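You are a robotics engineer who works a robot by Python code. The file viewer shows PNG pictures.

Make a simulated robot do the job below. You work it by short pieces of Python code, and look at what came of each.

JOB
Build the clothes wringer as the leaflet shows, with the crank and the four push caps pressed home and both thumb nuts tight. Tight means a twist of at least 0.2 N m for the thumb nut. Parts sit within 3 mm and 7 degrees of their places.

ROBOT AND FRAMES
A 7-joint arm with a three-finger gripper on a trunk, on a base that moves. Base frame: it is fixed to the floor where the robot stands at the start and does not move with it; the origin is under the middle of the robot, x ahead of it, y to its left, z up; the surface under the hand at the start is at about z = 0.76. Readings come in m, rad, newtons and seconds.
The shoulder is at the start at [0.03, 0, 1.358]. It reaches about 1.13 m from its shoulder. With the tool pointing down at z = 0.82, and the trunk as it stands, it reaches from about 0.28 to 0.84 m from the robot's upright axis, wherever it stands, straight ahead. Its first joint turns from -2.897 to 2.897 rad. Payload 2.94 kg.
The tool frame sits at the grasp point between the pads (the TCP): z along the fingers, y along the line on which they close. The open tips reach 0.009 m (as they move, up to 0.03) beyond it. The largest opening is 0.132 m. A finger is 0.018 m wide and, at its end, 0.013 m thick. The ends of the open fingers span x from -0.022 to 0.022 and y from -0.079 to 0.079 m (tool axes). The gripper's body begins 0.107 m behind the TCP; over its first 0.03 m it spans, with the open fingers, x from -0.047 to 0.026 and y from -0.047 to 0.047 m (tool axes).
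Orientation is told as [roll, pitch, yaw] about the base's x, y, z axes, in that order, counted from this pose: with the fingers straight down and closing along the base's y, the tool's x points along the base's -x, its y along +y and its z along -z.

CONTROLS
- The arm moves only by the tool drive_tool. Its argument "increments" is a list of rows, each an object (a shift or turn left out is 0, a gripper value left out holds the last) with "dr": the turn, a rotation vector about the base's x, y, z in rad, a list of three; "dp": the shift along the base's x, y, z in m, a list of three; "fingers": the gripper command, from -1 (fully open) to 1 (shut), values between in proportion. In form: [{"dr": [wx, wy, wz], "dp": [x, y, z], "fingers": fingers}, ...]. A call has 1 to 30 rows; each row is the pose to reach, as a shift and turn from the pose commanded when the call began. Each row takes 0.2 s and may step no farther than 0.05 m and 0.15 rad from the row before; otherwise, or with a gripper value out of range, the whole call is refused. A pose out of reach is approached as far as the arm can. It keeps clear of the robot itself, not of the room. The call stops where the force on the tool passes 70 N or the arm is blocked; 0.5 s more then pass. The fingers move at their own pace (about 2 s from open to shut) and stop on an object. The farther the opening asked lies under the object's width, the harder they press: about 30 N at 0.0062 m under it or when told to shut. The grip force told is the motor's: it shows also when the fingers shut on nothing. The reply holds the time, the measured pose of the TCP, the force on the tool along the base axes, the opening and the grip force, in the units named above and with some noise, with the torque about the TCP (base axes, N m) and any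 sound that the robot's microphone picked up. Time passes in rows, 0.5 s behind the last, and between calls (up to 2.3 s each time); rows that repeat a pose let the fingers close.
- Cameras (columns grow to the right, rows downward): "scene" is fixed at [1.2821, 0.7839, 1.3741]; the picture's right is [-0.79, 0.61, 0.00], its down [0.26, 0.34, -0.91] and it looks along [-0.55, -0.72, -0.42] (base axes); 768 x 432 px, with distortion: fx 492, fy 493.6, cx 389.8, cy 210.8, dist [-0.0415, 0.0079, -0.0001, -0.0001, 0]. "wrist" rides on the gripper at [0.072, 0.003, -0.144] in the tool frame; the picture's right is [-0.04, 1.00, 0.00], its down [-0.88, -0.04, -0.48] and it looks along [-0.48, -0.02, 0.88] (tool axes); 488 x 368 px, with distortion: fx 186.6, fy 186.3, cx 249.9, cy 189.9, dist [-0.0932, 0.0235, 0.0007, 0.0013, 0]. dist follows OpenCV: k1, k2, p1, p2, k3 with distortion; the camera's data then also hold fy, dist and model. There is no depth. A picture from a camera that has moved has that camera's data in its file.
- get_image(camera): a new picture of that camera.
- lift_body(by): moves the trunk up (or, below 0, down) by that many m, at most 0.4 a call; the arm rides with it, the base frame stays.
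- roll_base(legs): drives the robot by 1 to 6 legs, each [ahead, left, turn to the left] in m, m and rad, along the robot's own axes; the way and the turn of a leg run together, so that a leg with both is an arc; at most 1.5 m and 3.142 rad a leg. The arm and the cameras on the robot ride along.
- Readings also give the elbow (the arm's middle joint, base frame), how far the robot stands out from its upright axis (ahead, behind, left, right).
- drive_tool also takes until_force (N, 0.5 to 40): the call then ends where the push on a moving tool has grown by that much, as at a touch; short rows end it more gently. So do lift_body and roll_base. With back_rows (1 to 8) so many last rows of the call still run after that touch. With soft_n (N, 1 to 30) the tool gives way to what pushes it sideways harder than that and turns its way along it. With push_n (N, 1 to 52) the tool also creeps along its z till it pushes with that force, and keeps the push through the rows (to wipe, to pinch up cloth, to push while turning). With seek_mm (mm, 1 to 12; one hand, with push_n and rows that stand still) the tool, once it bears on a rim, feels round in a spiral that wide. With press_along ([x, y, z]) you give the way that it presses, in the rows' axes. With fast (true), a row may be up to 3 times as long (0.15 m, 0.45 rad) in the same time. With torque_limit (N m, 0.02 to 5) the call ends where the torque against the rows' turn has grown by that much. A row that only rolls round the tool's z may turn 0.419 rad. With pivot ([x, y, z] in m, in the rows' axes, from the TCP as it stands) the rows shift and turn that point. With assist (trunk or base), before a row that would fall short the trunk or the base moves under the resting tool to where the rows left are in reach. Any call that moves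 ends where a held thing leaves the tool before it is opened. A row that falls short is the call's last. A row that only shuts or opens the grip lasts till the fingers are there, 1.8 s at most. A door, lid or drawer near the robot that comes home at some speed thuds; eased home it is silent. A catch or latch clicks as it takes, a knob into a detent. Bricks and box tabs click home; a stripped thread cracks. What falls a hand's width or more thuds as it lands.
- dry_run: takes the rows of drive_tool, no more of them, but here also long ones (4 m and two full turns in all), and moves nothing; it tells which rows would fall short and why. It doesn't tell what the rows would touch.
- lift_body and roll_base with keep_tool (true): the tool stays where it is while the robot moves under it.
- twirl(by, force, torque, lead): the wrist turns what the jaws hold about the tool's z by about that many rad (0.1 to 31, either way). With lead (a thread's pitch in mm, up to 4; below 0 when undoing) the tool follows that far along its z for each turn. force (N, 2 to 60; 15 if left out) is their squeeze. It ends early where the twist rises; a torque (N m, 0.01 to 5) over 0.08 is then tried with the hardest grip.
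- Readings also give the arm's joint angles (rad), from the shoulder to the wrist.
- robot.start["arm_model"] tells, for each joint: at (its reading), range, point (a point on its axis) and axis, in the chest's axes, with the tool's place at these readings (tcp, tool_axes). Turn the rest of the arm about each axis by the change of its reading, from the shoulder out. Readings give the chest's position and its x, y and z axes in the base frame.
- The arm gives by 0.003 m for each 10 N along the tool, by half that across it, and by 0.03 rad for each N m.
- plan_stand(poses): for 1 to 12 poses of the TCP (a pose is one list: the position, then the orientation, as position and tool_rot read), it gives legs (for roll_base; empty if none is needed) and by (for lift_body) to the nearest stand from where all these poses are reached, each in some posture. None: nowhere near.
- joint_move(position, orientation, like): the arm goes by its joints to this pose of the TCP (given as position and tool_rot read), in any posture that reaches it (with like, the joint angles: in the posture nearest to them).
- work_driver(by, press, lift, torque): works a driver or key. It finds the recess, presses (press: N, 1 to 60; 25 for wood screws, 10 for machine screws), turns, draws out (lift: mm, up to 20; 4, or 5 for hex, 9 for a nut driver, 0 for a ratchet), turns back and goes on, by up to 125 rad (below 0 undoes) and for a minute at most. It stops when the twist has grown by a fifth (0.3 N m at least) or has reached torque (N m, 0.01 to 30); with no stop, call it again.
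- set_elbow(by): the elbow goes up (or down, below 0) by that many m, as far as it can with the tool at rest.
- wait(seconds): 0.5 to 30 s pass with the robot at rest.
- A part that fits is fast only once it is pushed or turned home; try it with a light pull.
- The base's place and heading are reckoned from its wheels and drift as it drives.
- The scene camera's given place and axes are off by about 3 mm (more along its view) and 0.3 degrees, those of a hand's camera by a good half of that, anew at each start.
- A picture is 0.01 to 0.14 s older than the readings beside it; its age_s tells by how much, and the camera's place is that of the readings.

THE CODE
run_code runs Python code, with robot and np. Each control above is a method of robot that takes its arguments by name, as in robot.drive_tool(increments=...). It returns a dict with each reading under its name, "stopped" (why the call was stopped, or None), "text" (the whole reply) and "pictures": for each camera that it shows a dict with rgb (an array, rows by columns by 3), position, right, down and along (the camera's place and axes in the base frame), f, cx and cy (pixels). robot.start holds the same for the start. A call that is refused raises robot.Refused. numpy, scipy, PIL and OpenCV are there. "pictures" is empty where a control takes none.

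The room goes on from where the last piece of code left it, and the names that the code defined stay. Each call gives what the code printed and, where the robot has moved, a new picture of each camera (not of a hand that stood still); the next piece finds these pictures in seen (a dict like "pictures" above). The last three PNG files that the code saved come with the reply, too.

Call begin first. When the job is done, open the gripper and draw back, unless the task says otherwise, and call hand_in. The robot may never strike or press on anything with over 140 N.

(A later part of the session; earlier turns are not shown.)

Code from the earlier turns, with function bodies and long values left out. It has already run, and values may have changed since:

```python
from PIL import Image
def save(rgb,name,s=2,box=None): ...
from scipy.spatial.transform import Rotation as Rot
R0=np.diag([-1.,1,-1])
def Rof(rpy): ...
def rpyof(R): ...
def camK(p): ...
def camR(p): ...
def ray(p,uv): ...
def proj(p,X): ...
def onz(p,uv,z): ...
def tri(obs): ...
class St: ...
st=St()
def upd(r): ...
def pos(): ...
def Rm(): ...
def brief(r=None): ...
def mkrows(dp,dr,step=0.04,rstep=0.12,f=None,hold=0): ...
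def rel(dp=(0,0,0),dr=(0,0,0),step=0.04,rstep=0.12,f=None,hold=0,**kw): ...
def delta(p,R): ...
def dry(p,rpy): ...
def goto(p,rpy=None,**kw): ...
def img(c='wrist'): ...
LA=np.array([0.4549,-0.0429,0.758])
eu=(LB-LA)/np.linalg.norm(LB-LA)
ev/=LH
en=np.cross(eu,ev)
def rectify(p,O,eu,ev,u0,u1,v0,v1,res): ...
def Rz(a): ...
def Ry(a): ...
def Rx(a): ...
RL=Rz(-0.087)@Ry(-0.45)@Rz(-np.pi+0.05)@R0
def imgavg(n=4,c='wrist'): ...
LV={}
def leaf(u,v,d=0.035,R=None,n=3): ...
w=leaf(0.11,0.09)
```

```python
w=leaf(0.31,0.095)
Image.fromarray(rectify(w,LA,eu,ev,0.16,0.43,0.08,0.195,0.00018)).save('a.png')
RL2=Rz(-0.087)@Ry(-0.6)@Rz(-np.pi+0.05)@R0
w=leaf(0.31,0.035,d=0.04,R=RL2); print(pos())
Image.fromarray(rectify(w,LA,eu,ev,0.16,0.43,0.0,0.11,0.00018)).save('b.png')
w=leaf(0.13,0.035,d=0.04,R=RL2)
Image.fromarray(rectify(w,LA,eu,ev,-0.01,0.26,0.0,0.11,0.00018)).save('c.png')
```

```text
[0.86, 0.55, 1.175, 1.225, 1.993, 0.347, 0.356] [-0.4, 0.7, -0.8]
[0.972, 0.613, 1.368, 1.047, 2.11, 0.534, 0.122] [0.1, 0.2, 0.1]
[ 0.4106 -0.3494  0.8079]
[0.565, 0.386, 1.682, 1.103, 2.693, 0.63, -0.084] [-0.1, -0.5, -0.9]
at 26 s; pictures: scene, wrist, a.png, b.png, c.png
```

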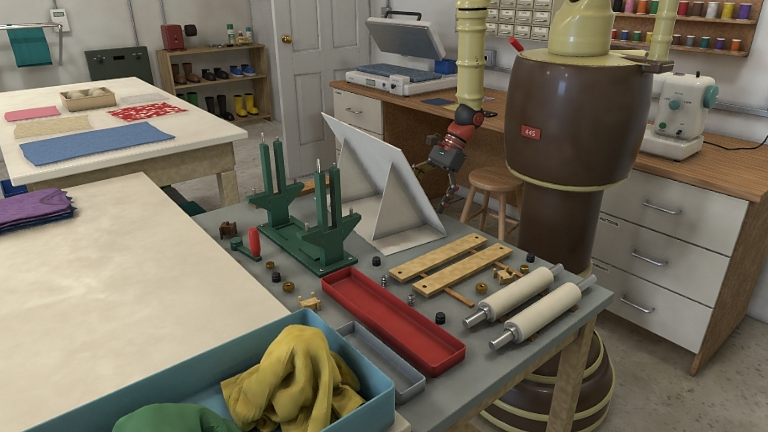

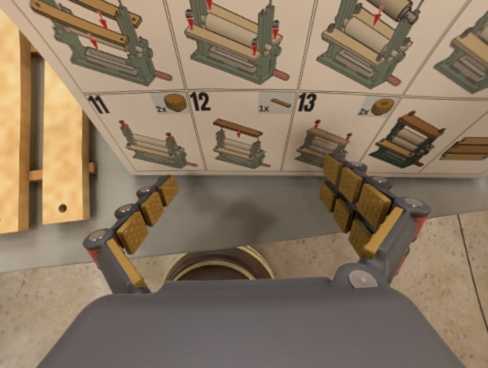

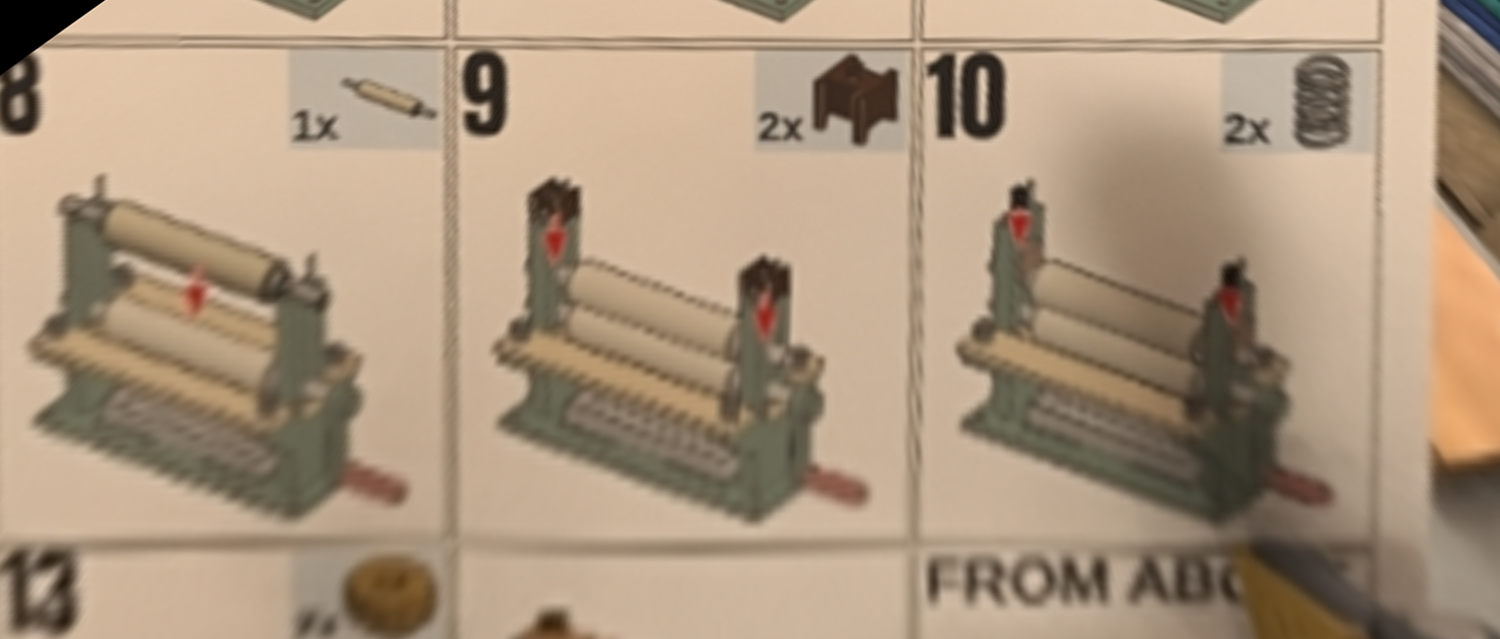

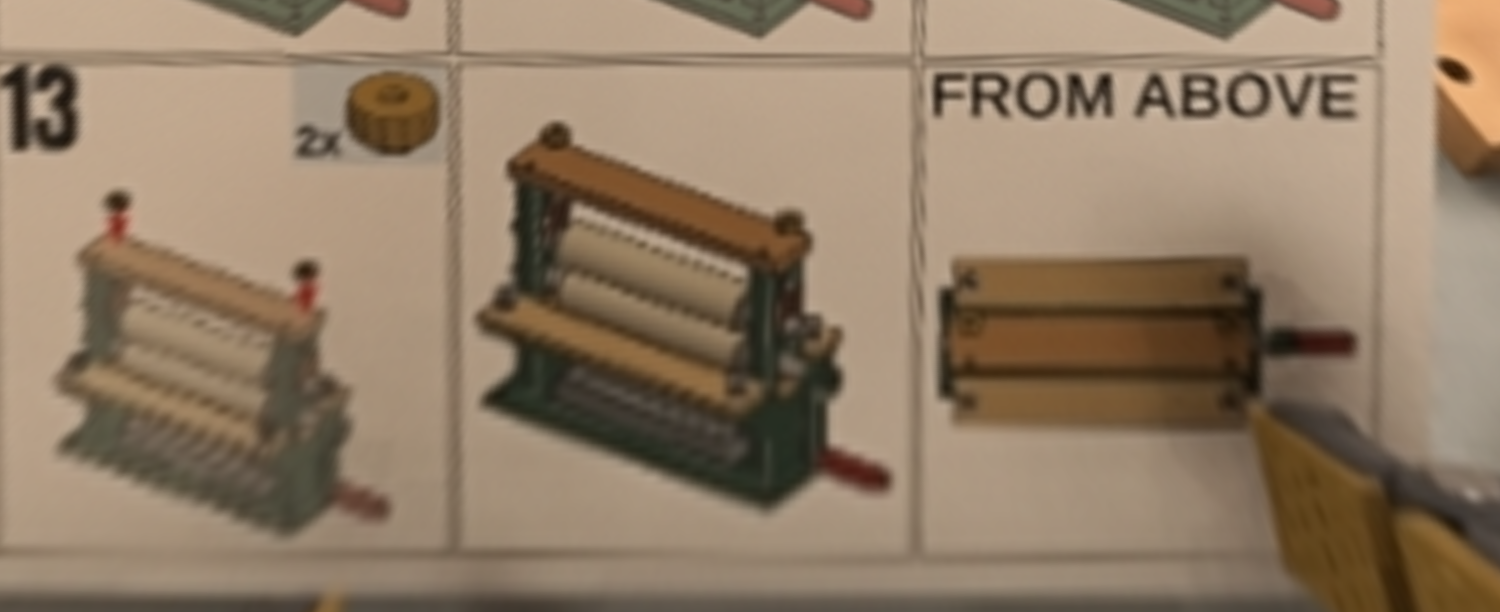

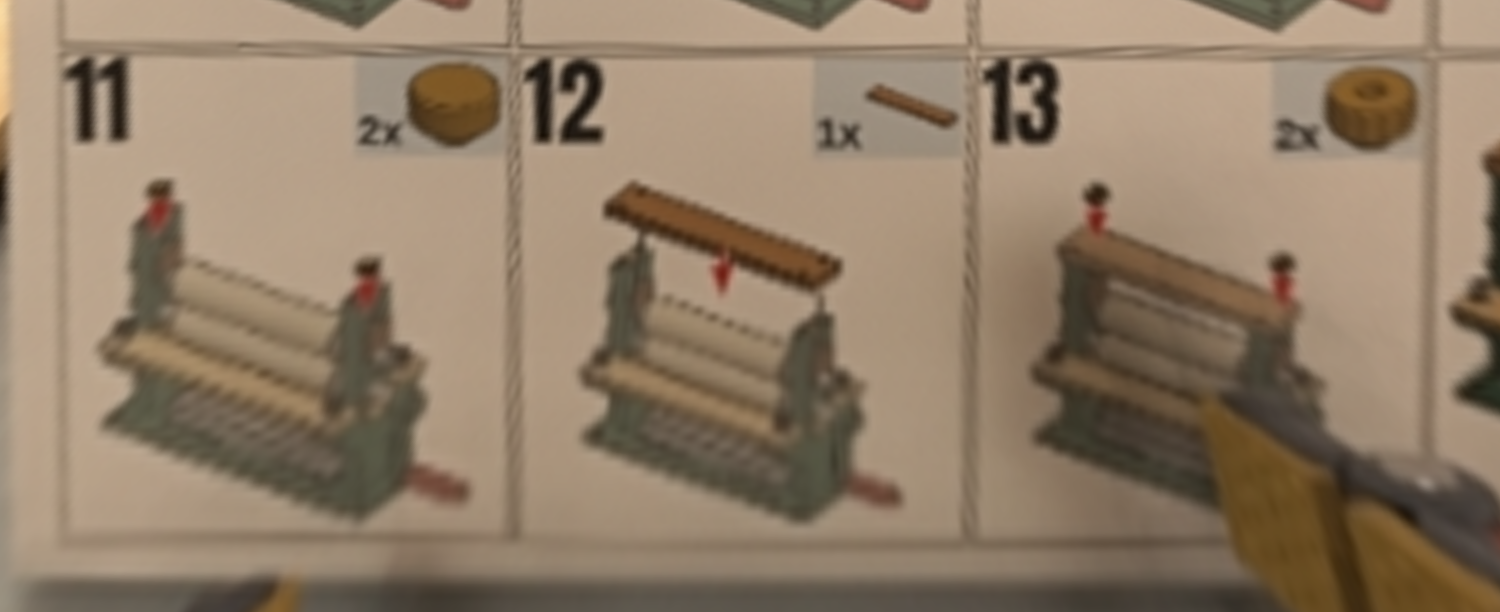

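```python
goto(LA+eu*0.29+ev*0.15+en*0.08,RL); print(st.r['joint angles'])
goto([0.42,-0.30,1.12],Rz(-np.pi+0.05)@R0); print(st.r['joint angles']); brief()
```

```text
[0.841, 0.367, 1.133, 1.442, 1.998, 0.333, 0.368]
[0.656, 0.639, -0.195, 2.243, -0.002, 0.447, 2.44]
t 30.3 p [0.4211, -0.299, 1.1229] rot [0.004, 0.001, -3.094] F [0.0, 1.1, -0.3] T [-0.04, -0.03, 0.03] w 0.1317 gf 0.0 stop None {}
at 30 s; pictures: scene, wrist
```

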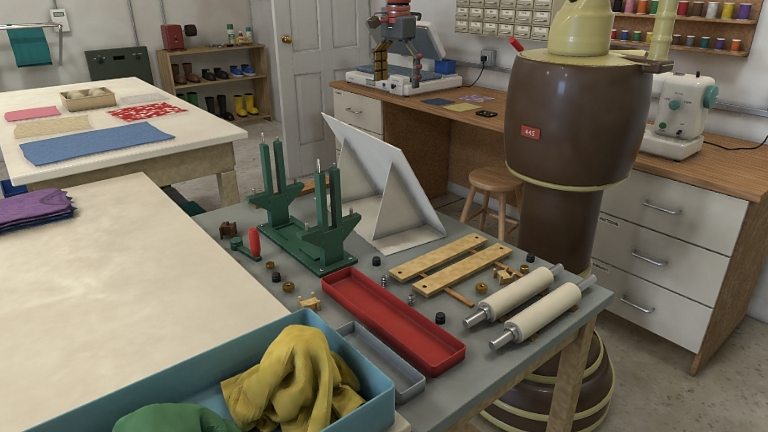

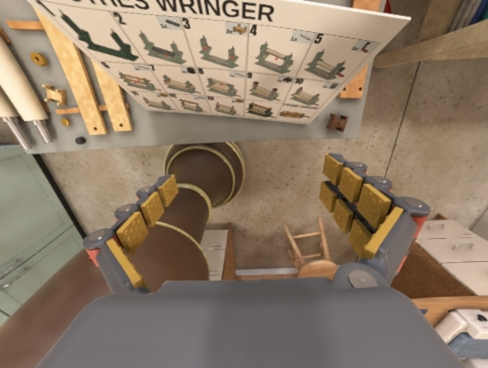

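```python
goto([0.42,-0.30,1.16]); rel(dr=[0,0,3.094-0.08],rstep=0.3)
V={}
goto([0.72,-0.24,1.13],[0,0,-0.08],hold=2); brief(); print(st.r['joint angles'],st.r['trunk travel left (down, up)'],st.r['stands out'])
V['f0']=imgavg(3); save(np.rot90(V['f0']['rgb'],2),'a.png',3)
```

```text
t 37.3 p [0.7198, -0.2417, 1.1301] rot [0.001, -0.006, -0.082] F [0.3, -0.1, -0.5] T [0.01, 0.04, 0.01] w 0.1317 gf 0.1 stop None {}
[0.339, 0.974, -0.162, 1.447, 0.005, 0.874, -0.26] [-0.447, 0.093] [0.78, 0.27, 0.272, 0.329]
at 37 s; pictures: scene, wrist, a.png
```

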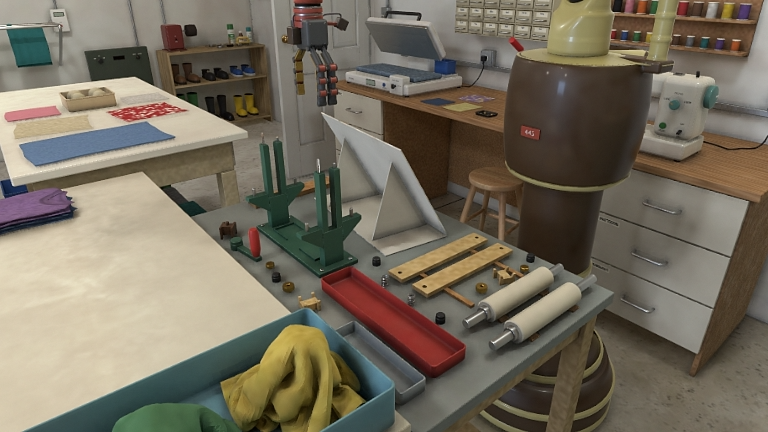

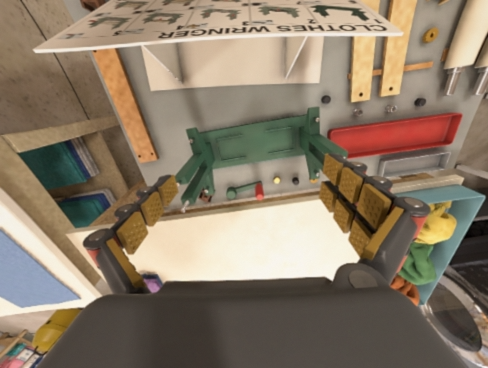

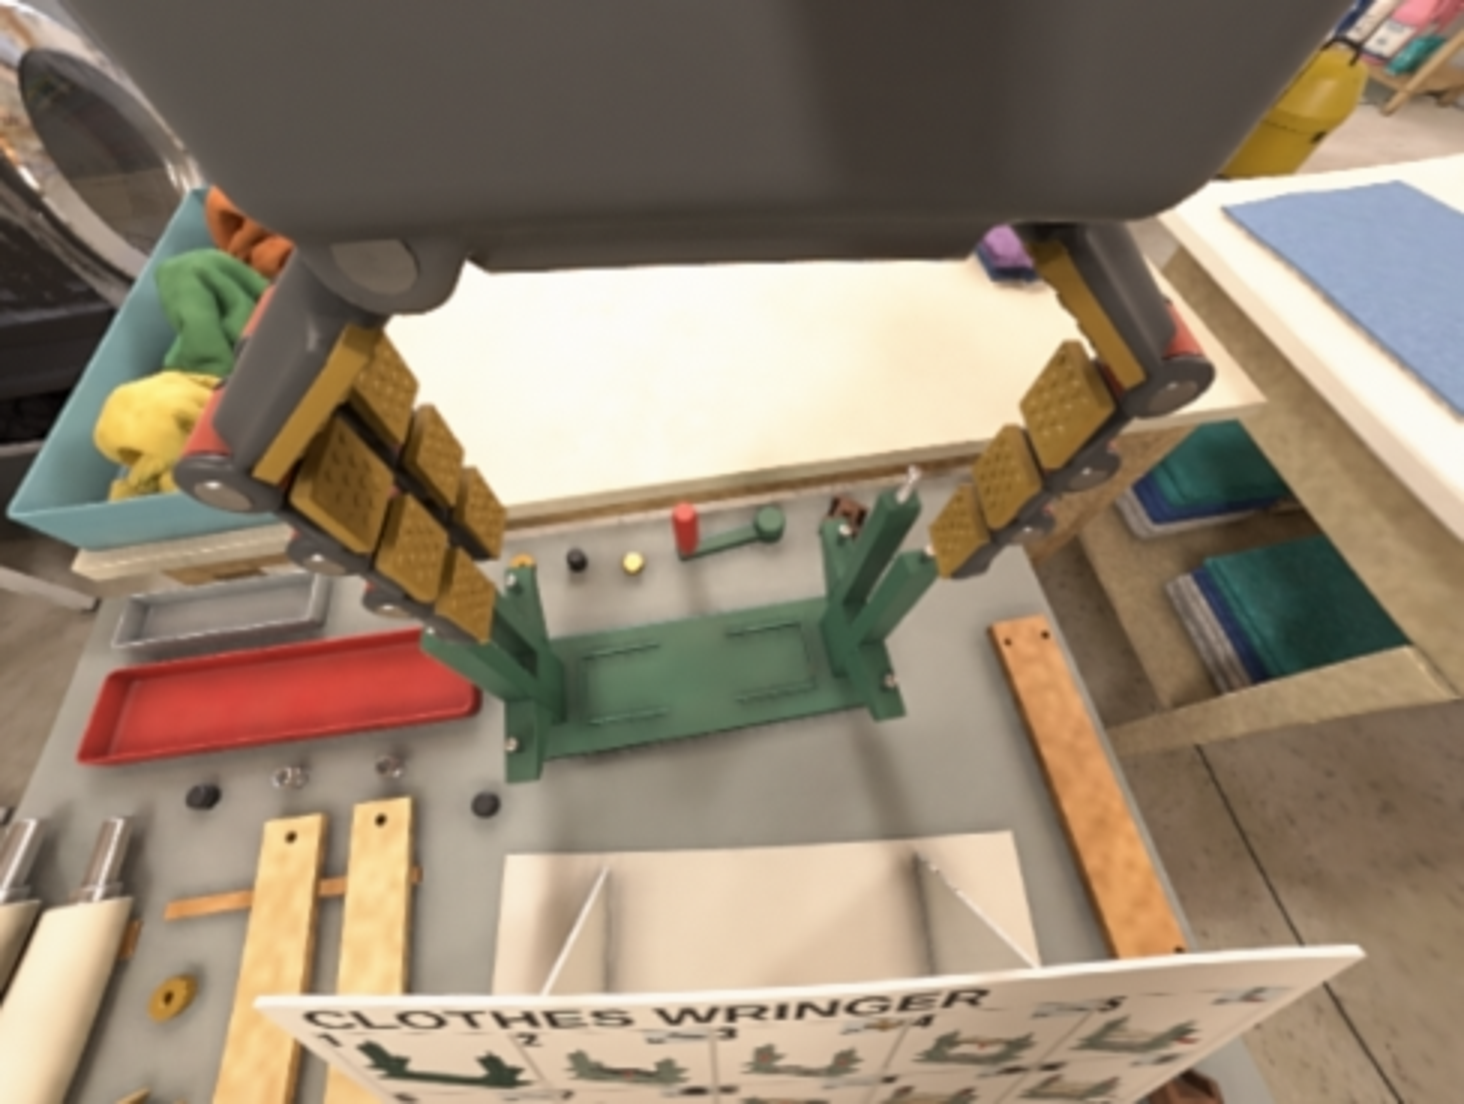

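```python
goto([0.78,0.12,1.10],[0,0,0],hold=2); brief()
V['l1']=imgavg(3); save(np.rot90(V['l1']['rgb'],2),'a.png',3)
goto([0.58,0.2,0.93],[0,0,0],hold=2); brief()
V['l2']=imgavg(3); save(np.rot90(V['l2']['rgb'],2),'b.png',3)
```

```text
t 40.7 p [0.7814, 0.1218, 1.0984] rot [-0.003, 0.001, -0.002] F [0.3, 0.0, -0.1] T [0.0, 0.0, 0.02] w 0.1317 gf 0.0 stop None {}
t 42.9 p [0.5775, 0.1994, 0.9313] rot [-0.003, 0.001, -0.002] F [0.0, -1.0, 0.2] T [0.03, -0.01, -0.02] w 0.1317 gf 0.0 stop None {}
at 43 s; pictures: scene, wrist, a.png, b.png
```

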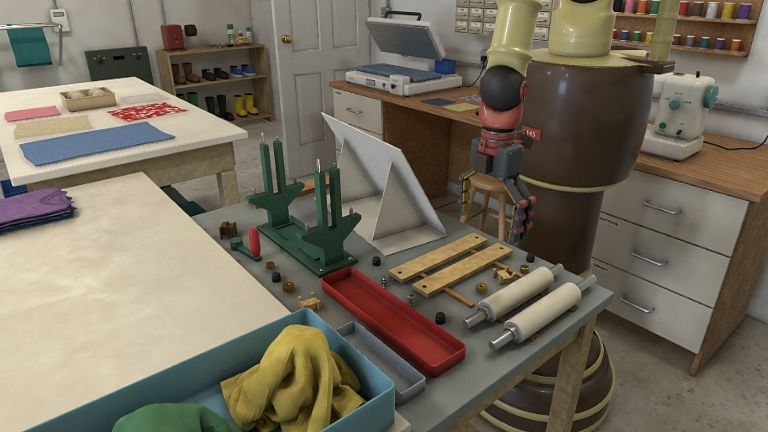

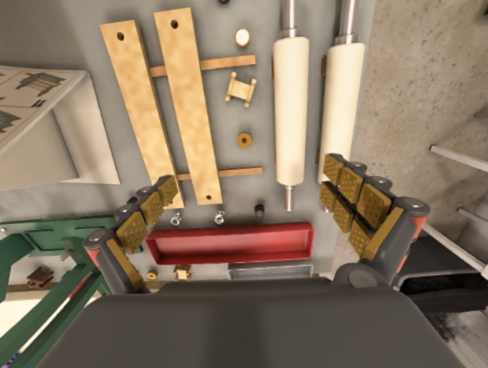

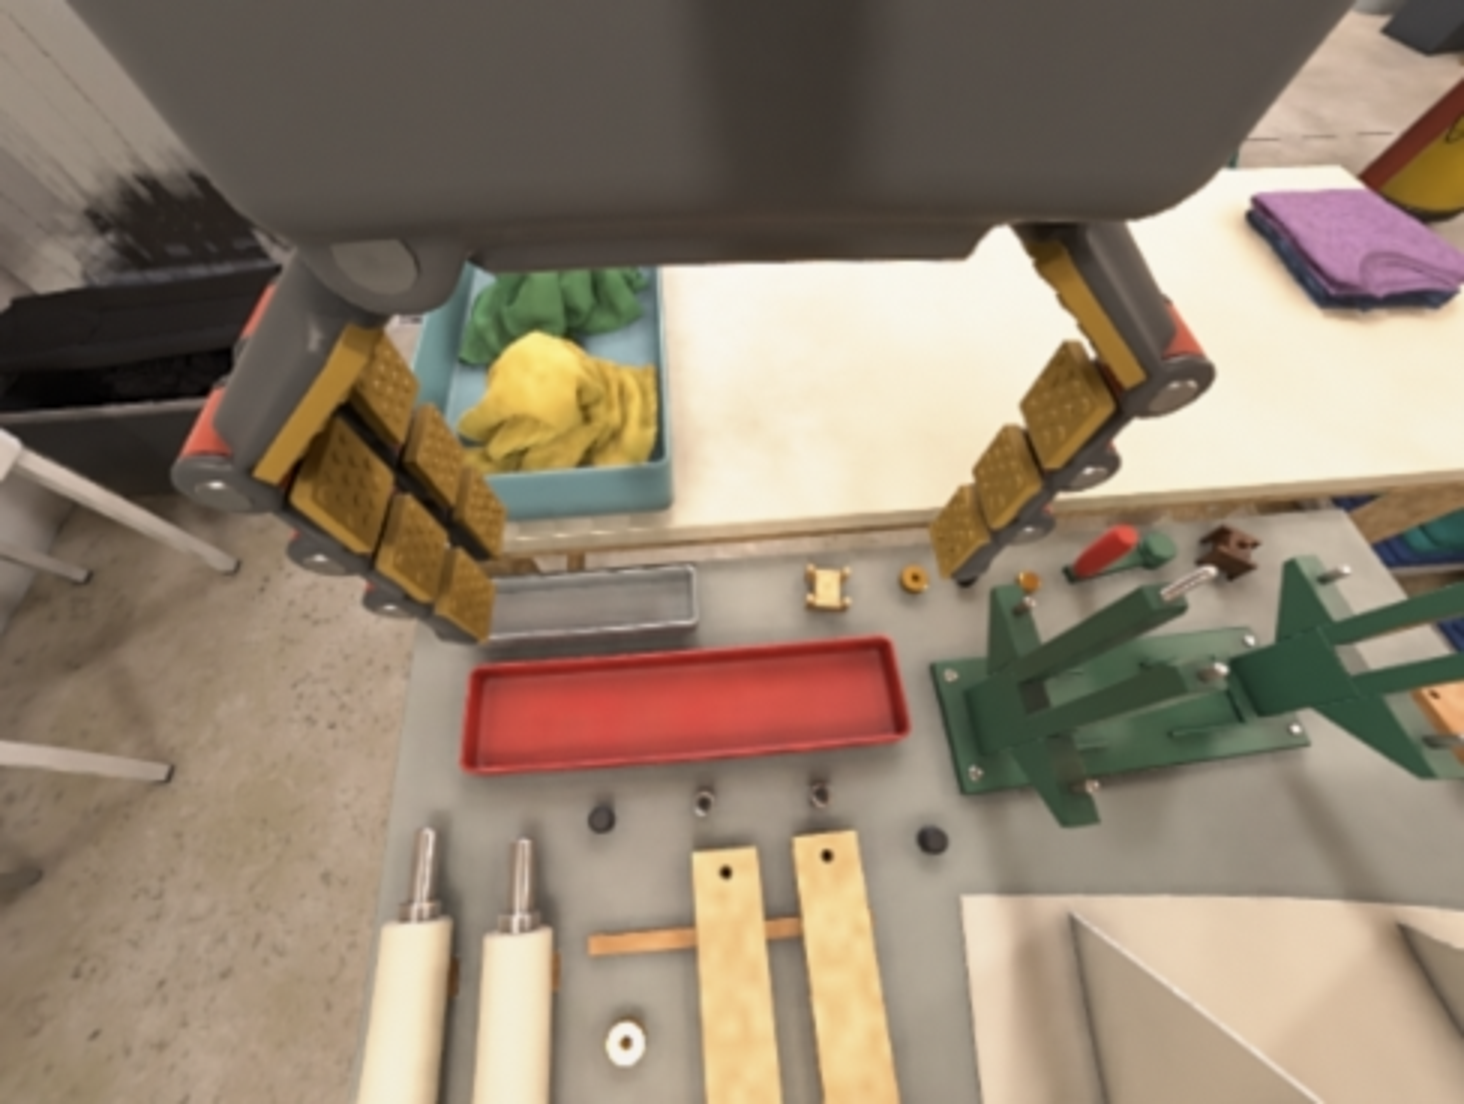

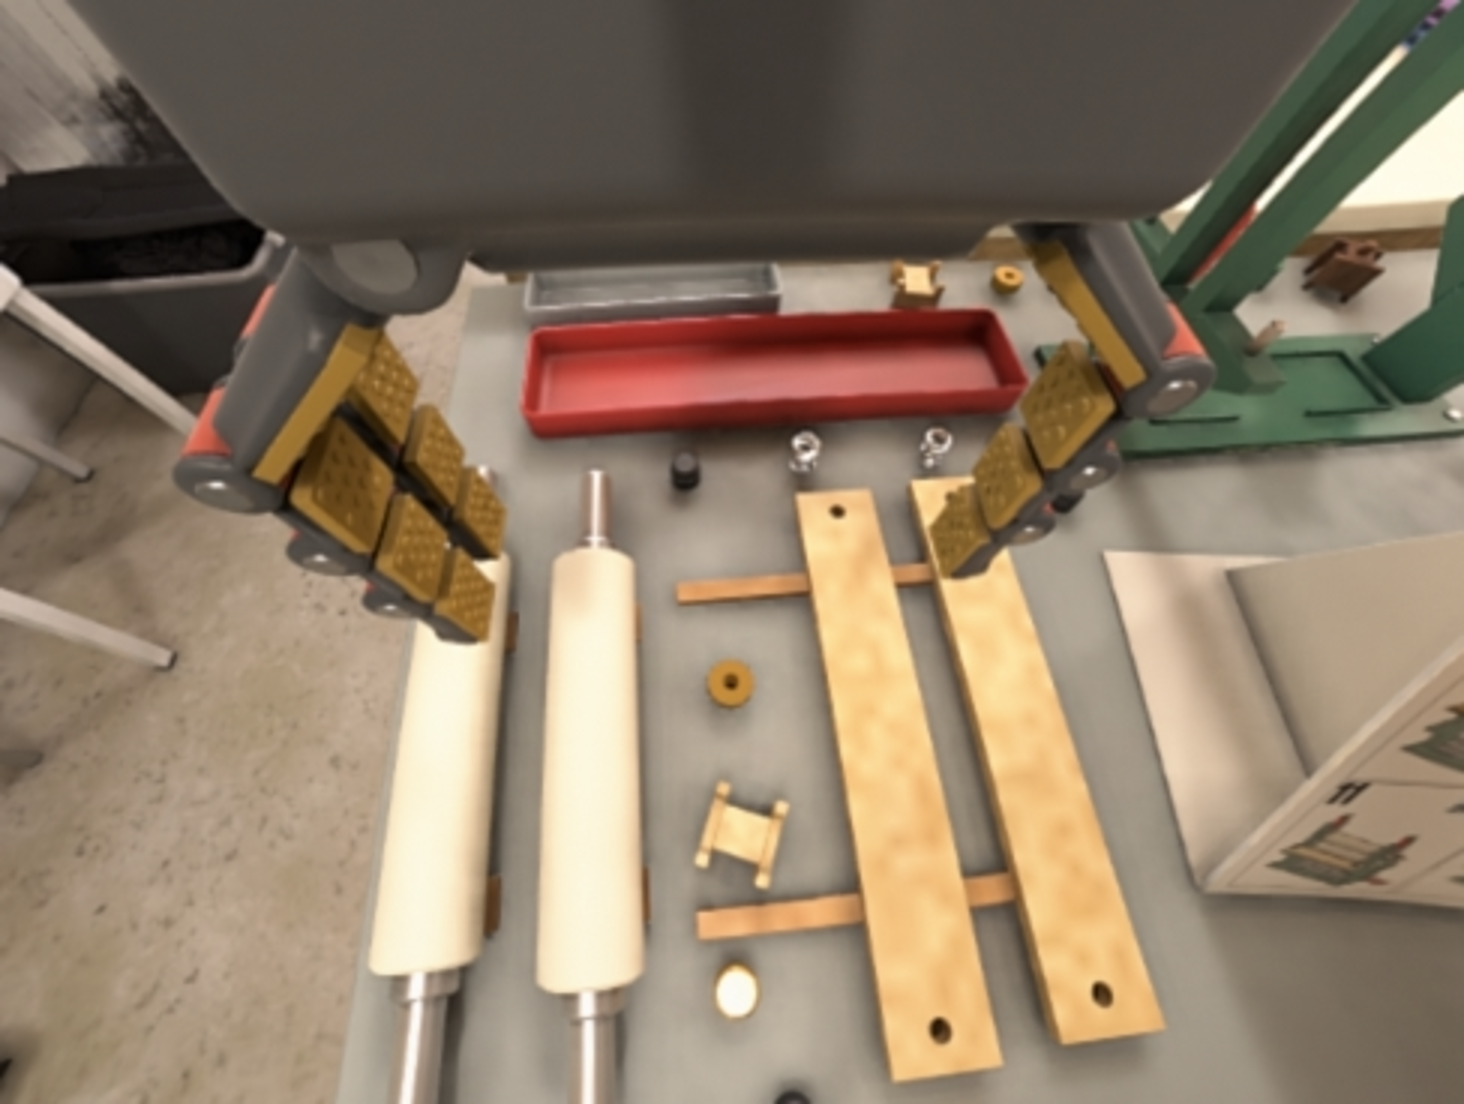

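```python
rs=[robot.get_image(camera='wrist') for i in range(10)]
print(rs[0]['text']); print(rs[0].keys())
for r in rs:
    p=r['pictures']['wrist']
    print(r.get('position'),r.get('tool_rot'),p['position'],p['along'],p['right'])
A=np.array([r['pictures']['wrist']['rgb'] for r in rs],float); print(A.std(0).mean())
```

```text
taken
dict_keys(['stopped', 'text', 'taken', 'pictures'])
None None [0.5063 0.2035 1.0757] [ 0.4748 -0.0234 -0.8798] [ 0.0451  0.999  -0.0023]
None None [0.5063 0.2035 1.0757] [ 0.4748 -0.0234 -0.8798] [ 0.0451  0.999  -0.0023]
None None [0.5063 0.2035 1.0757] [ 0.4748 -0.0234 -0.8798] [ 0.0451  0.999  -0.0023]
None None [0.5063 0.2035 1.0757] [ 0.4748 -0.0234 -0.8798] [ 0.0451  0.999  -0.0023]
None None [0.5063 0.2035 1.0757] [ 0.4748 -0.0234 -0.8798] [ 0.0451  0.999  -0.0023]
None None [0.5063 0.2035 1.0757] [ 0.4748 -0.0234 -0.8798] [ 0.0451  0.999  -0.0023]
None None [0.5063 0.2035 1.0757] [ 0.4748 -0.0234 -0.8798] [ 0.0451  0.999  -0.0023]
None None [0.5063 0.2035 1.0757] [ 0.4748 -0.0234 -0.8798] [ 0.0451  0.999  -0.0023]
None None [0.5063 0.2035 1.0757] [ 0.4748 -0.0234 -0.8798] [ 0.0451  0.999  -0.0023]
None None [0.5063 0.2035 1.0757] [ 0.4748 -0.0234 -0.8798] [ 0.0451  0.999  -0.0023]
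5.256502364327623
at 43 s; pictures: none, as the robot has not moved
```

```python
for i in range(8):
    r=upd(robot.wait(seconds=0.5)); p=img()
    R=Rm(); t=R.T@(p['position']-pos()); Rc=R.T@camR(p)
    print(r['position'],r['tool_rot'],p['position'],p['along'],t,Rot.from_matrix(Rc).as_rotvec(), r['joint angles'])
print(r['text'])
```

```text
[0.5775, 0.1994, 0.9314] [-0.003, 0.001, -0.002] [0.5063 0.2036 1.0758] [ 0.4745 -0.0232 -0.88  ] [ 0.0714  0.0036 -0.1443] [-0.3833 -0.3987  1.5777] [-0.349, 0.941, 0.161, 1.698, -0.005, 0.339, 0.354]
[0.5775, 0.1995, 0.9314] [-0.003, 0.001, -0.002] [0.5063 0.2037 1.0758] [ 0.4745 -0.0233 -0.88  ] [ 0.0714  0.0036 -0.1443] [-0.3832 -0.3988  1.5777] [-0.349, 0.941, 0.161, 1.698, -0.005, 0.339, 0.356]
[0.5775, 0.1995, 0.9314] [-0.003, 0.001, -0.002] [0.5063 0.2036 1.0758] [ 0.4745 -0.0233 -0.88  ] [ 0.0714  0.0035 -0.1443] [-0.3832 -0.3988  1.5777] [-0.349, 0.941, 0.161, 1.698, -0.005, 0.339, 0.356]
[0.5775, 0.1995, 0.9314] [-0.003, 0.001, -0.002] [0.5063 0.2037 1.0758] [ 0.4745 -0.0233 -0.88  ] [ 0.0714  0.0036 -0.1443] [-0.3832 -0.3988  1.5777] [-0.349, 0.941, 0.161, 1.698, -0.005, 0.339, 0.356]
[0.5775, 0.1995, 0.9314] [-0.003, 0.001, -0.002] [0.5063 0.2037 1.0758] [ 0.4745 -0.0233 -0.88  ] [ 0.0714  0.0036 -0.1443] [-0.3832 -0.3988  1.5777] [-0.349, 0.941, 0.161, 1.698, -0.005, 0.339, 0.356]
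[0.5775, 0.1995, 0.9314] [-0.003, 0.001, -0.002] [0.5063 0.2037 1.0758] [ 0.4745 -0.0233 -0.88  ] [ 0.0714  0.0036 -0.1443] [-0.3832 -0.3988  1.5777] [-0.349, 0.941, 0.161, 1.698, -0.005, 0.339, 0.356]
[0.5775, 0.1995, 0.9314] [-0.003, 0.001, -0.002] [0.5063 0.2037 1.0758] [ 0.4745 -0.0233 -0.88  ] [ 0.0714  0.0036 -0.1443] [-0.3832 -0.3988  1.5777] [-0.349, 0.941, 0.161, 1.698, -0.005, 0.339, 0.356]
[0.5775, 0.1995, 0.9314] [-0.003, 0.001, -0.002] [0.5063 0.2036 1.0758] [ 0.4745 -0.0233 -0.88  ] [ 0.0714  0.0035 -0.1443] [-0.3832 -0.3988  1.5777] [-0.349, 0.941, 0.161, 1.698, -0.005, 0.339, 0.356]
clock: 47.0
position: [0.5775, 0.1995, 0.9314]
tool_rot: [-0.003, 0.001, -0.002]
wrist_force: [0.7, -0.5, 0.5]
mean force: [0.41, -0.41, 0.06]
wrist_torque: [0.0, 0.01, -0.01]
gripper_width: 0.1317
gripper_force: 0.0
joint angles: [-0.349, 0.941, 0.161, 1.698, -0.005, 0.339, 0.356]
elbow: [0.4062, 0.1352, 1.5786]
trunk travel left (down, up): [-0.447, 0.093]
robot x, y, heading: [0.0008, 0.0005, 0.002]
stands out: [0.64, 0.27, 0.288, 0.27]
chest position: [0.0075, 0.0036, 1.3814]
chest axes: [[1.0, 0.0, -0.0057], [0.0, 1.0, -0.0028], [0.0057, 0.0028, 1.0]]
at 47 s; pictures: scene, wrist
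```

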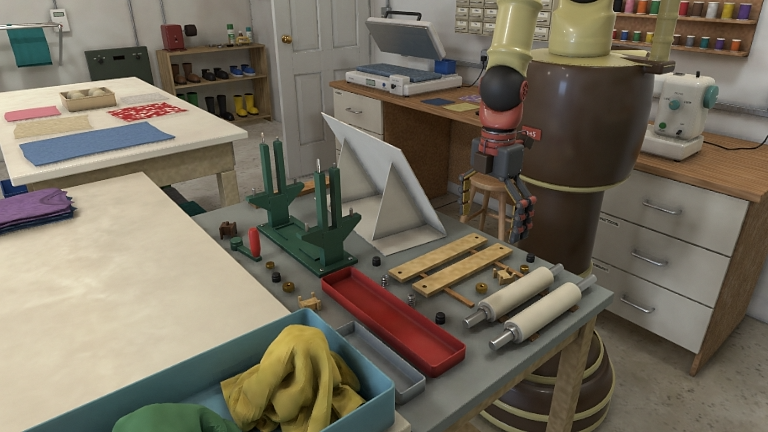

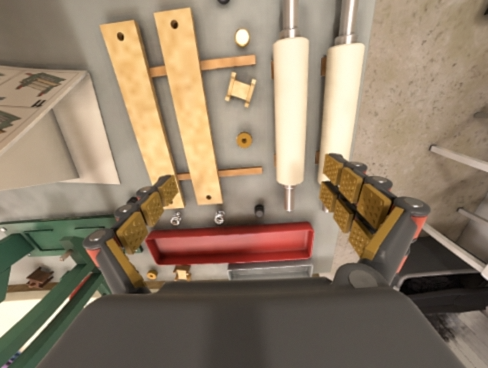

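```python
MN=[]
def snap(n=4):
    p=imgavg(n); p['tp']=pos(); p['tR']=Rm(); p['w']=st.r['gripper_width']; p['t']=st.r['clock']
    MN.append((p['tR'].T@(p['position']-p['tp']),Rot.from_matrix(p['tR'].T@camR(p)).as_rotvec()))
    return p
CAL=[]
def calview(p,R):
    goto(p,R,hold=3,rstep=0.14); upd(robot.wait(seconds=0.5)); CAL.append(snap()); print(st.r['position'],st.r['joint angles'])
calview([0.50,0.13,0.86],[0,0,0])
calview([0.70,0.13,0.86],[0,0,0])
calview([0.70,0.15,0.86],[0,0,1.4])
calview([0.50,0.15,0.86],[0,0,1.4])
calview([0.46,0.13,0.87],[0,0,2.7])
calview([0.64,0.13,0.87],[0,0,2.7])
calview([0.58,0.13,0.95],[0,0,0.7])
calview([0.66,0.12,0.87],[0,0,-1.4])
calview([0.48,0.12,0.87],[0,0,-1.4])
calview([0.58,0.13,0.86],[0,0.45,0])
calview([0.58,0.13,0.86],[0.35,0,0])
calview([0.6,0.13,0.93],[0,0,0])
M=np.vstack([np.hstack([c['rgb'] for c in CAL[i:i+4]]) for i in (0,4,8)]); Image.fromarray(M).save('a.png')
```

```text
[0.4995, 0.1306, 0.8604] [-0.267, 0.963, 0.291, 1.813, 0.059, 0.066, 0.199]
[0.7018, 0.1284, 0.8584] [-0.187, 1.223, 0.108, 1.297, 0.007, 0.506, 0.182]
[0.7003, 0.1516, 0.8607] [-0.22, 1.215, 0.131, 1.267, -0.002, 0.525, -1.176]
[0.5, 0.1496, 0.8598] [-0.305, 0.92, 0.38, 1.742, -0.017, 0.096, -1.073]
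[0.4601, 0.1285, 0.8713] [-0.286, 0.778, 0.518, 1.799, 0.15, 0.042, -2.566]
[0.639, 0.1306, 0.868] [-0.209, 1.007, 0.323, 1.41, 0.002, 0.396, -2.492]
[0.5815, 0.1296, 0.9515] [-0.234, 0.759, 0.396, 1.627, -0.016, 0.356, -0.45]
[0.6592, 0.1205, 0.8691] [-0.192, 1.025, 0.36, 1.316, -0.014, 0.436, 1.604]
[0.4789, 0.1195, 0.8693] [-0.258, 0.77, 0.583, 1.705, 0.016, 0.08, 1.644]
[0.5812, 0.1316, 0.8615] [-0.188, 1.14, 0.393, 1.077, 0.108, 0.979, 0.115]
[0.5797, 0.1288, 0.86] [-0.068, 0.78, 0.791, 1.265, 0.927, 0.433, -0.806]
[0.5999, 0.1302, 0.9302] [-0.223, 0.792, 0.456, 1.508, 0.0, 0.379, 0.223]
at 82 s; pictures: scene, wrist, a.png
```

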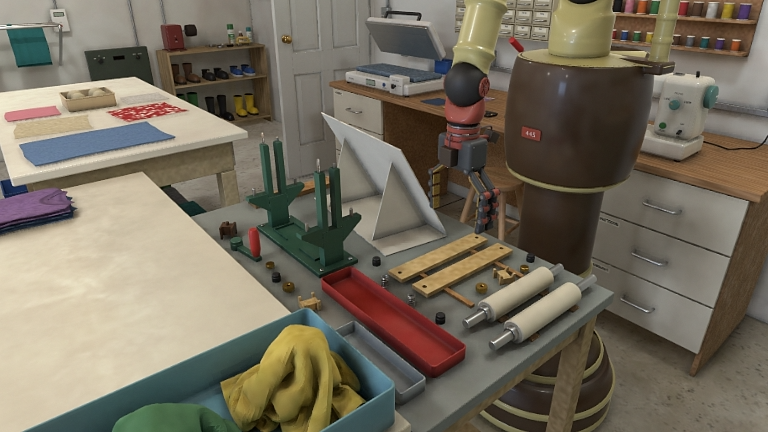

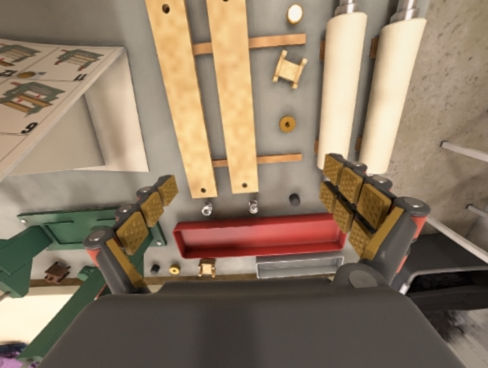

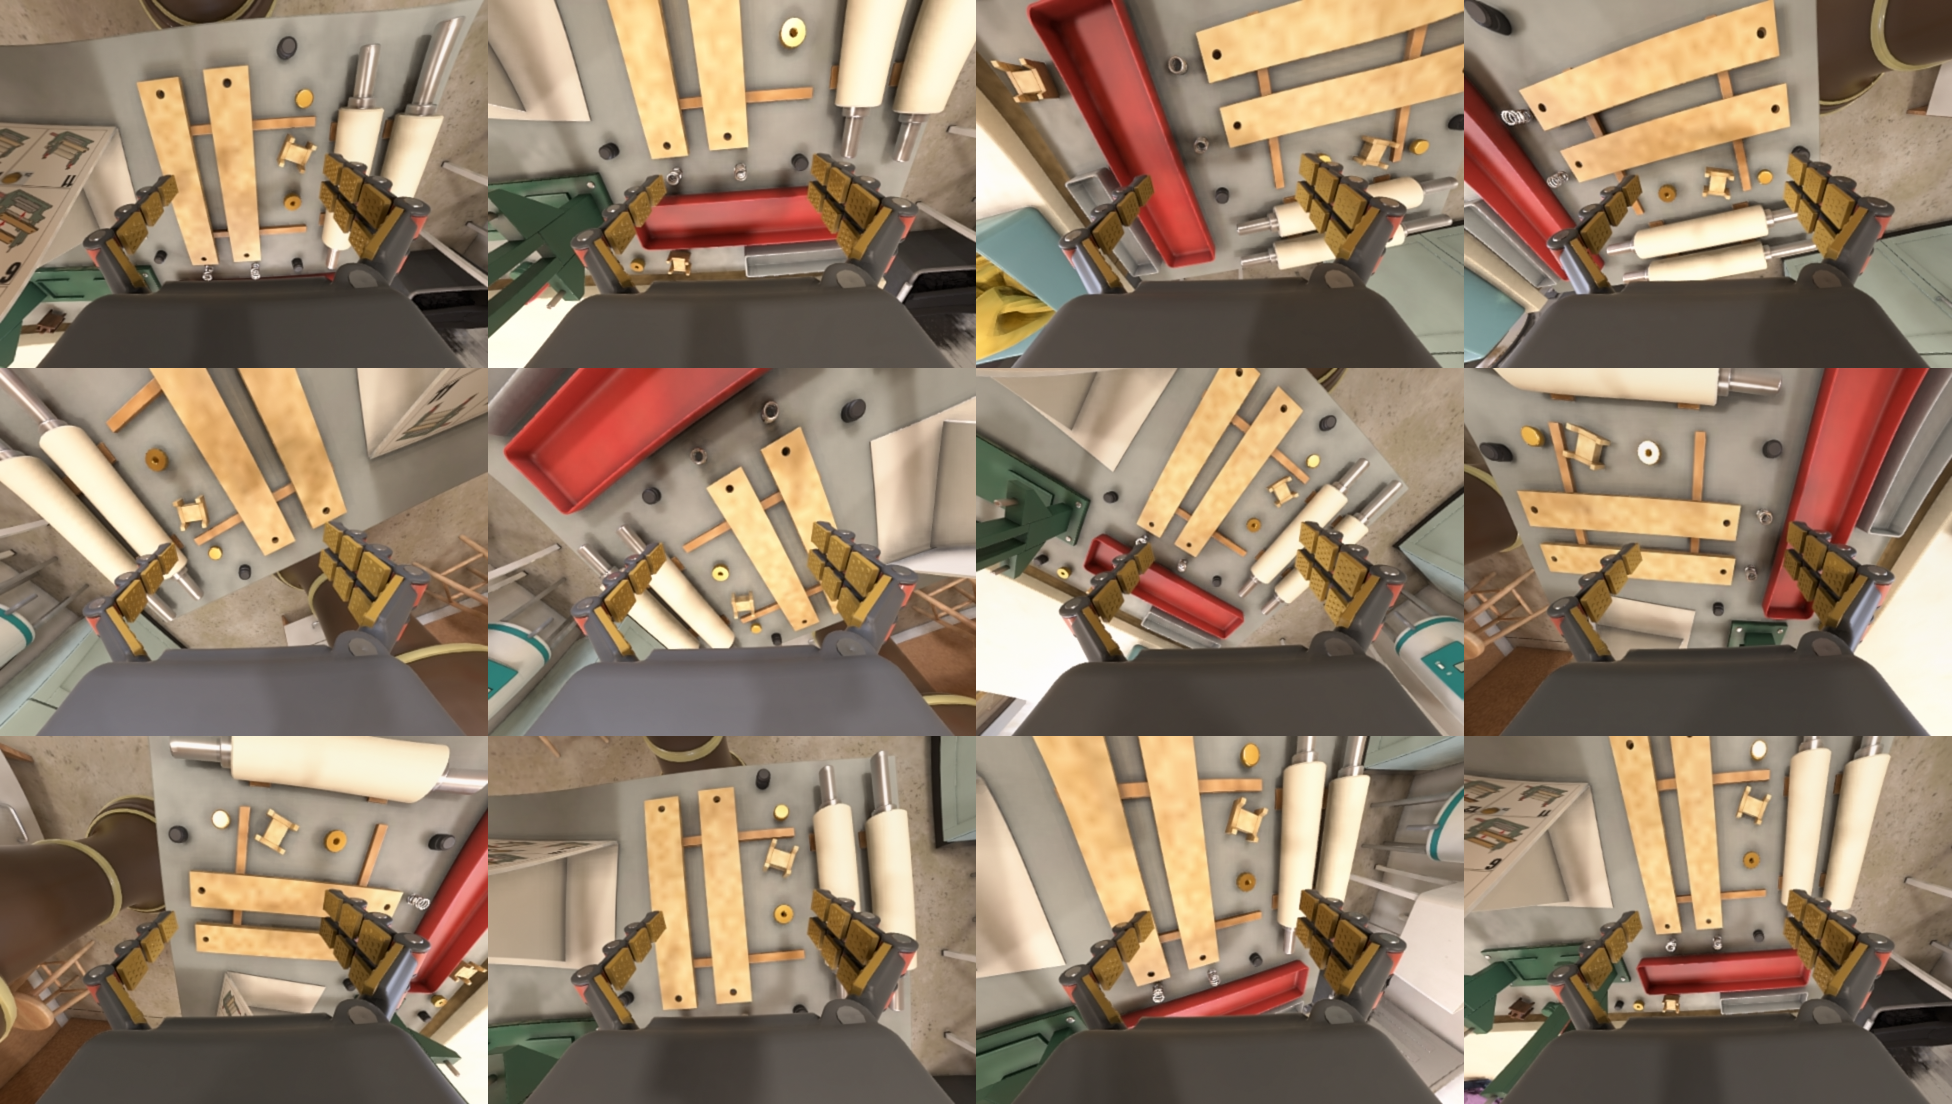

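```python
from scipy.optimize import least_squares
from scipy import ndimage as ndi
print(np.mean([m[0] for m in MN],0),np.std([m[0] for m in MN],0),np.mean([m[1] for m in MN],0),np.std([m[1] for m in MN],0))
T0=np.mean([m[0] for m in MN],0); RC0=Rot.from_rotvec(np.mean([m[1] for m in MN],0)).as_matrix()
H=[tri([(CAL[0],a),(CAL[9],(b[0]-488,b[1]-736))])[0] for a,b in [((160,94),(661,808)),((226,82),(717,799)),((202,259),(678,998)),((246,255),(733,992))]]
print(np.array(H))
ex,ey,ez=np.eye(3)
def top(p,c,h=0.02,res=0.0002,hy=None):
    # top view: picture right = -y, up = +x
    hy=hy or h
    return rectify(p,np.array(c,float),-ey,ex,-hy,hy,-h,h,res)
def topxy(c,px,h=0.02,res=0.0002,hy=None):
    hy=hy or h
    return np.array([c[0]+h-px[1]*res,c[1]+hy-px[0]*res,c[2]])
def darkblob(p,c,h=0.010,res=0.0002):
    a=top(p,c,h,res).astype(float); g=a[...,0]
    if (a.sum(2)==0).mean()>0.02: return None,a
    bg=np.percentile(g,70); lo=g.min()
    if lo>0.55*bg: return None,a
    m=g<0.62*bg; L,n=ndi.label(m)
    best=None
    for i in range(1,n+1):
        mm=L==i
        if mm[0].any() or mm[-1].any() or mm[:,0].any() or mm[:,-1].any(): continue
        if best is None or mm.sum()>best.sum(): best=mm
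    if best is None or not 25e-6<best.sum()*res*res<120e-6: return None,a
    cy,cx=ndi.center_of_mass(best); a[int(cy),int(cx)]=255
    return (topxy(c,(cx,cy),h,res),2*np.sqrt(best.sum()/np.pi)*res),a
OB=[];tiles=[]
for j,h in enumerate(H):
    row=[]
    for i,p in enumerate(CAL):
        b,a=darkblob(p,h)
        if b is not None: OB.append((i,j,proj(p,b[0])[0],b[1]))
        else: a=a*0.4
        row.append(a)
    tiles.append(np.hstack(row))
Image.fromarray(np.vstack(tiles).astype(np.uint8)).save('a.png'); print(len(OB),np.mean([o[3] for o in OB]))
def corr(p,x):
    q=dict(p); Rc=camR(p); Rt=Rc@RC0.T
    q['position']=p['position']+Rt@x[:3]; Rn=Rt@Rot.from_rotvec(x[3:6]).as_matrix()@RC0
    q['right'],q['down'],q['along']=Rn.T
    return q
def resid(x):
    cs=[corr(p,x[:6]) for p in CAL]
    return np.concatenate([proj(cs[i],x[6+3*j:9+3*j])[0]-uv for i,j,uv,d in OB]+[x[:3]/0.003*0.2,x[3:6]/0.005*0.2])
x0=np.r_[np.zeros(6),np.ravel(H)]
s=least_squares(resid,x0,x_scale=1e-3,loss='soft_l1',f_scale=0.4); print(s.x[:6]*1000,s.x[6:].reshape(4,3),np.std(s.fun),np.std(resid(x0)))
print(np.sqrt(np.diag(np.linalg.inv(s.jac.T@s.jac)))[:9]*np.std(s.fun)*1000)
for k,(i,j,uv,d) in enumerate(OB): print(i,j,uv.round(0),s.fun[2*k:2*k+2].round(2))
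```

```text
[ 0.0726  0.0032 -0.1442] [0.0009 0.0008 0.0007] [-0.382  -0.399   1.5781] [0.001  0.0013 0.0017]
[[0.4233 0.0321 0.7799]
 [0.4157 0.1075 0.7776]
 [0.6827 0.0408 0.7801]
 [0.6768 0.1174 0.7784]]
34 0.008658303955050102
[-0.5198  1.7104 -1.4809 -2.6218 -0.635  -1.7514] [[0.4243 0.0329 0.7777]
 [0.4171 0.1093 0.7779]
 [0.6846 0.0447 0.7801]
 [0.6777 0.1199 0.7793]] 0.3308315022907063 1.6018209706546855
[0.4934 0.4922 0.7873 1.769  1.8976 1.2458 0.4056 0.4552 0.9723]
0 0 [160.  94.] [0.26 0.22]
3 0 [297.  32.] [ 0.5  -1.13]
4 0 [326. 142.] [-0.5   0.49]
7 0 [ 90. 191.] [-0.13  0.01]
8 0 [205. 203.] [ 0.48 -0.25]
9 0 [173.  73.] [-0.46  0.4 ]
0 1 [227.  83.] [-0.02  0.22]
3 1 [311. 108.] [ 0.53 -0.41]
4 1 [275. 171.] [-0.19  0.38]
5 1 [316. 253.] [-0.05 -0.16]
6 1 [307.  40.] [-0.14 -0.  ]
7 1 [ 70. 141.] [-0.57 -0.22]
8 1 [201. 154.] [ 0.35 -0.24]
9 1 [228.  63.] [-0.41  0.37]
0 2 [203. 259.] [ 0.33 -0.05]
1 2 [178. 145.] [0.13 0.14]
2 2 [240.  54.] [-0.05 -0.36]
3 2 [ 78. 107.] [ 0.06 -0.22]
6 2 [175. 156.] [0.12 0.75]
7 2 [259. 203.] [-0.3   0.22]
9 2 [190. 262.] [-0.04 -0.03]
10 2 [175. 238.] [ 0.56 -0.5 ]
11 2 [203. 190.] [-0.18  0.42]
0 3 [246. 255.] [ 0.08 -0.16]
1 3 [239. 136.] [0.   0.27]
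2 3 [261. 125.] [ 0.05 -0.13]
3 3 [114. 164.] [ 0.26 -0.42]
5 3 [241. 120.] [-0.46  0.07]
6 3 [213. 177.] [-0.02  0.57]
7 3 [262. 155.] [-0.29  0.03]
8 3 [387. 171.] [0.39 0.15]
9 3 [245. 256.] [-0.39  0.  ]
10 3 [226. 221.] [ 0.34 -0.56]
11 3 [244. 185.] [-0.27  0.18]
at 82 s; pictures: a.png
```

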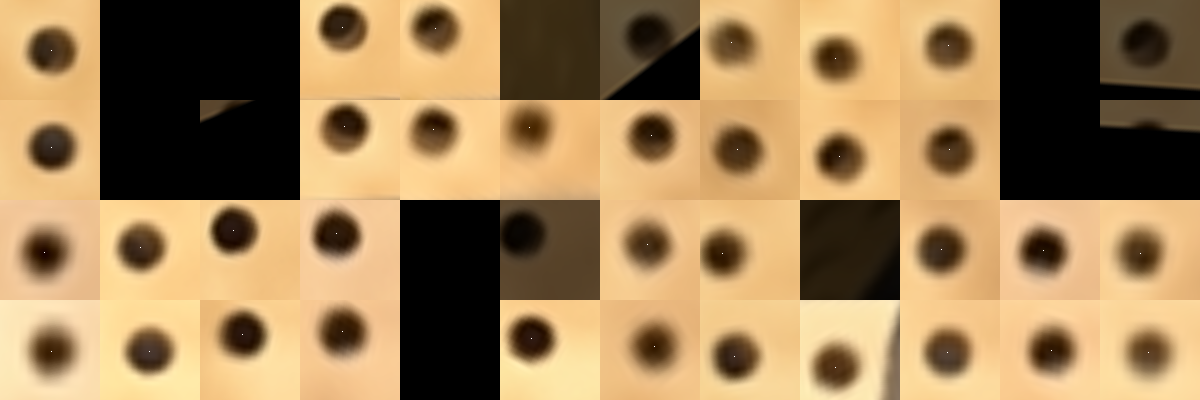

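```python
for p,m in zip(CAL,MN): print(rpyof(p['tR']).round(2),(m[0]*1000).round(2),(m[1]*1000).round(1))
def res2(x):
    out=[]
    for p in CAL:
        Rt=Rot.from_rotvec(x[9:12]).as_matrix()@p['tR']
        out+=list(p['tp']+x[3:6]+Rt@x[:3]-p['position'])
        out+=list(0.15*Rot.from_matrix((Rt@Rot.from_rotvec(x[6:9]).as_matrix()).T@camR(p)).as_rotvec())
    return np.array(out)
s2=least_squares(res2,np.r_[T0,0,0,0,Rot.from_matrix(RC0).as_rotvec(),0,0,0],x_scale=1e-3); print(s2.x*1000); print((s2.fun.reshape(-1,6)*1000).round(2))
```

```text
[ 0.   -0.    0.01] [  72.74    2.02 -144.97] [-381.7 -398.6 1579. ]
[ 0. -0. -0.] [  72.56    4.12 -144.76] [-380.6 -398.3 1578. ]
[0.  0.  1.4] [  71.88    2.68 -143.68] [-383.8 -398.4 1581.1]
[0.  0.  1.4] [  73.63    2.75 -144.5 ] [-382.5 -400.2 1575.9]
[-0.  -0.   2.7] [  73.04    3.74 -145.07] [-382.2 -400.2 1577.9]
[ 0.  -0.   2.7] [  71.13    3.02 -143.64] [-381.7 -398.7 1579.3]
[-0.   0.   0.7] [  72.96    4.94 -143.43] [-380.6 -398.3 1577.9]
[ 0.   -0.01 -1.4 ] [  73.02    3.23 -143.71] [-383.1 -399.1 1579.2]
[-0.   0.  -1.4] [  72.25    2.59 -145.43] [-380.8 -400.  1580. ]
[ 0.    0.46 -0.01] [  74.19    2.35 -144.04] [-381.9 -401.2 1575.3]
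[ 0.34 -0.   -0.  ] [  71.25    3.13 -143.79] [-382.5 -399.4 1575.9]
[-0.  0. -0.] [  72.1     3.54 -143.51] [-383.1 -395.8 1577.1]
[  72.4083    3.1884 -141.8254   -0.1345    0.0401    2.433  -381.6233 -399.3747 1579.1706    0.6877   -0.1641    1.1567]
[[ 0.16  1.04 -0.72  0.09 -0.09  0.09]
 [-0.01 -1.06 -0.52  0.2  -0.13 -0.09]
 [-0.67 -0.52  0.53  0.01  0.14  0.52]
 [-0.3   1.19 -0.3  -0.08  0.04 -0.29]
 [-0.46  0.79 -0.83 -0.12  0.02  0.03]
 [ 0.97 -0.68  0.6   0.08  0.08  0.22]
 [ 1.44 -1.12  0.79  0.26 -0.09 -0.09]
 [-0.18 -0.69  0.6  -0.21  0.04  0.2 ]
 [ 0.31  0.19 -1.12 -0.07 -0.28  0.22]
 [ 0.47  0.77 -0.33 -0.22 -0.12 -0.39]
 [-1.26  0.58  0.55 -0.16  0.02 -0.33]
 [-0.47 -0.5   0.74  0.21  0.37 -0.11]]
at 82 s; pictures: none, as the robot has not moved
```

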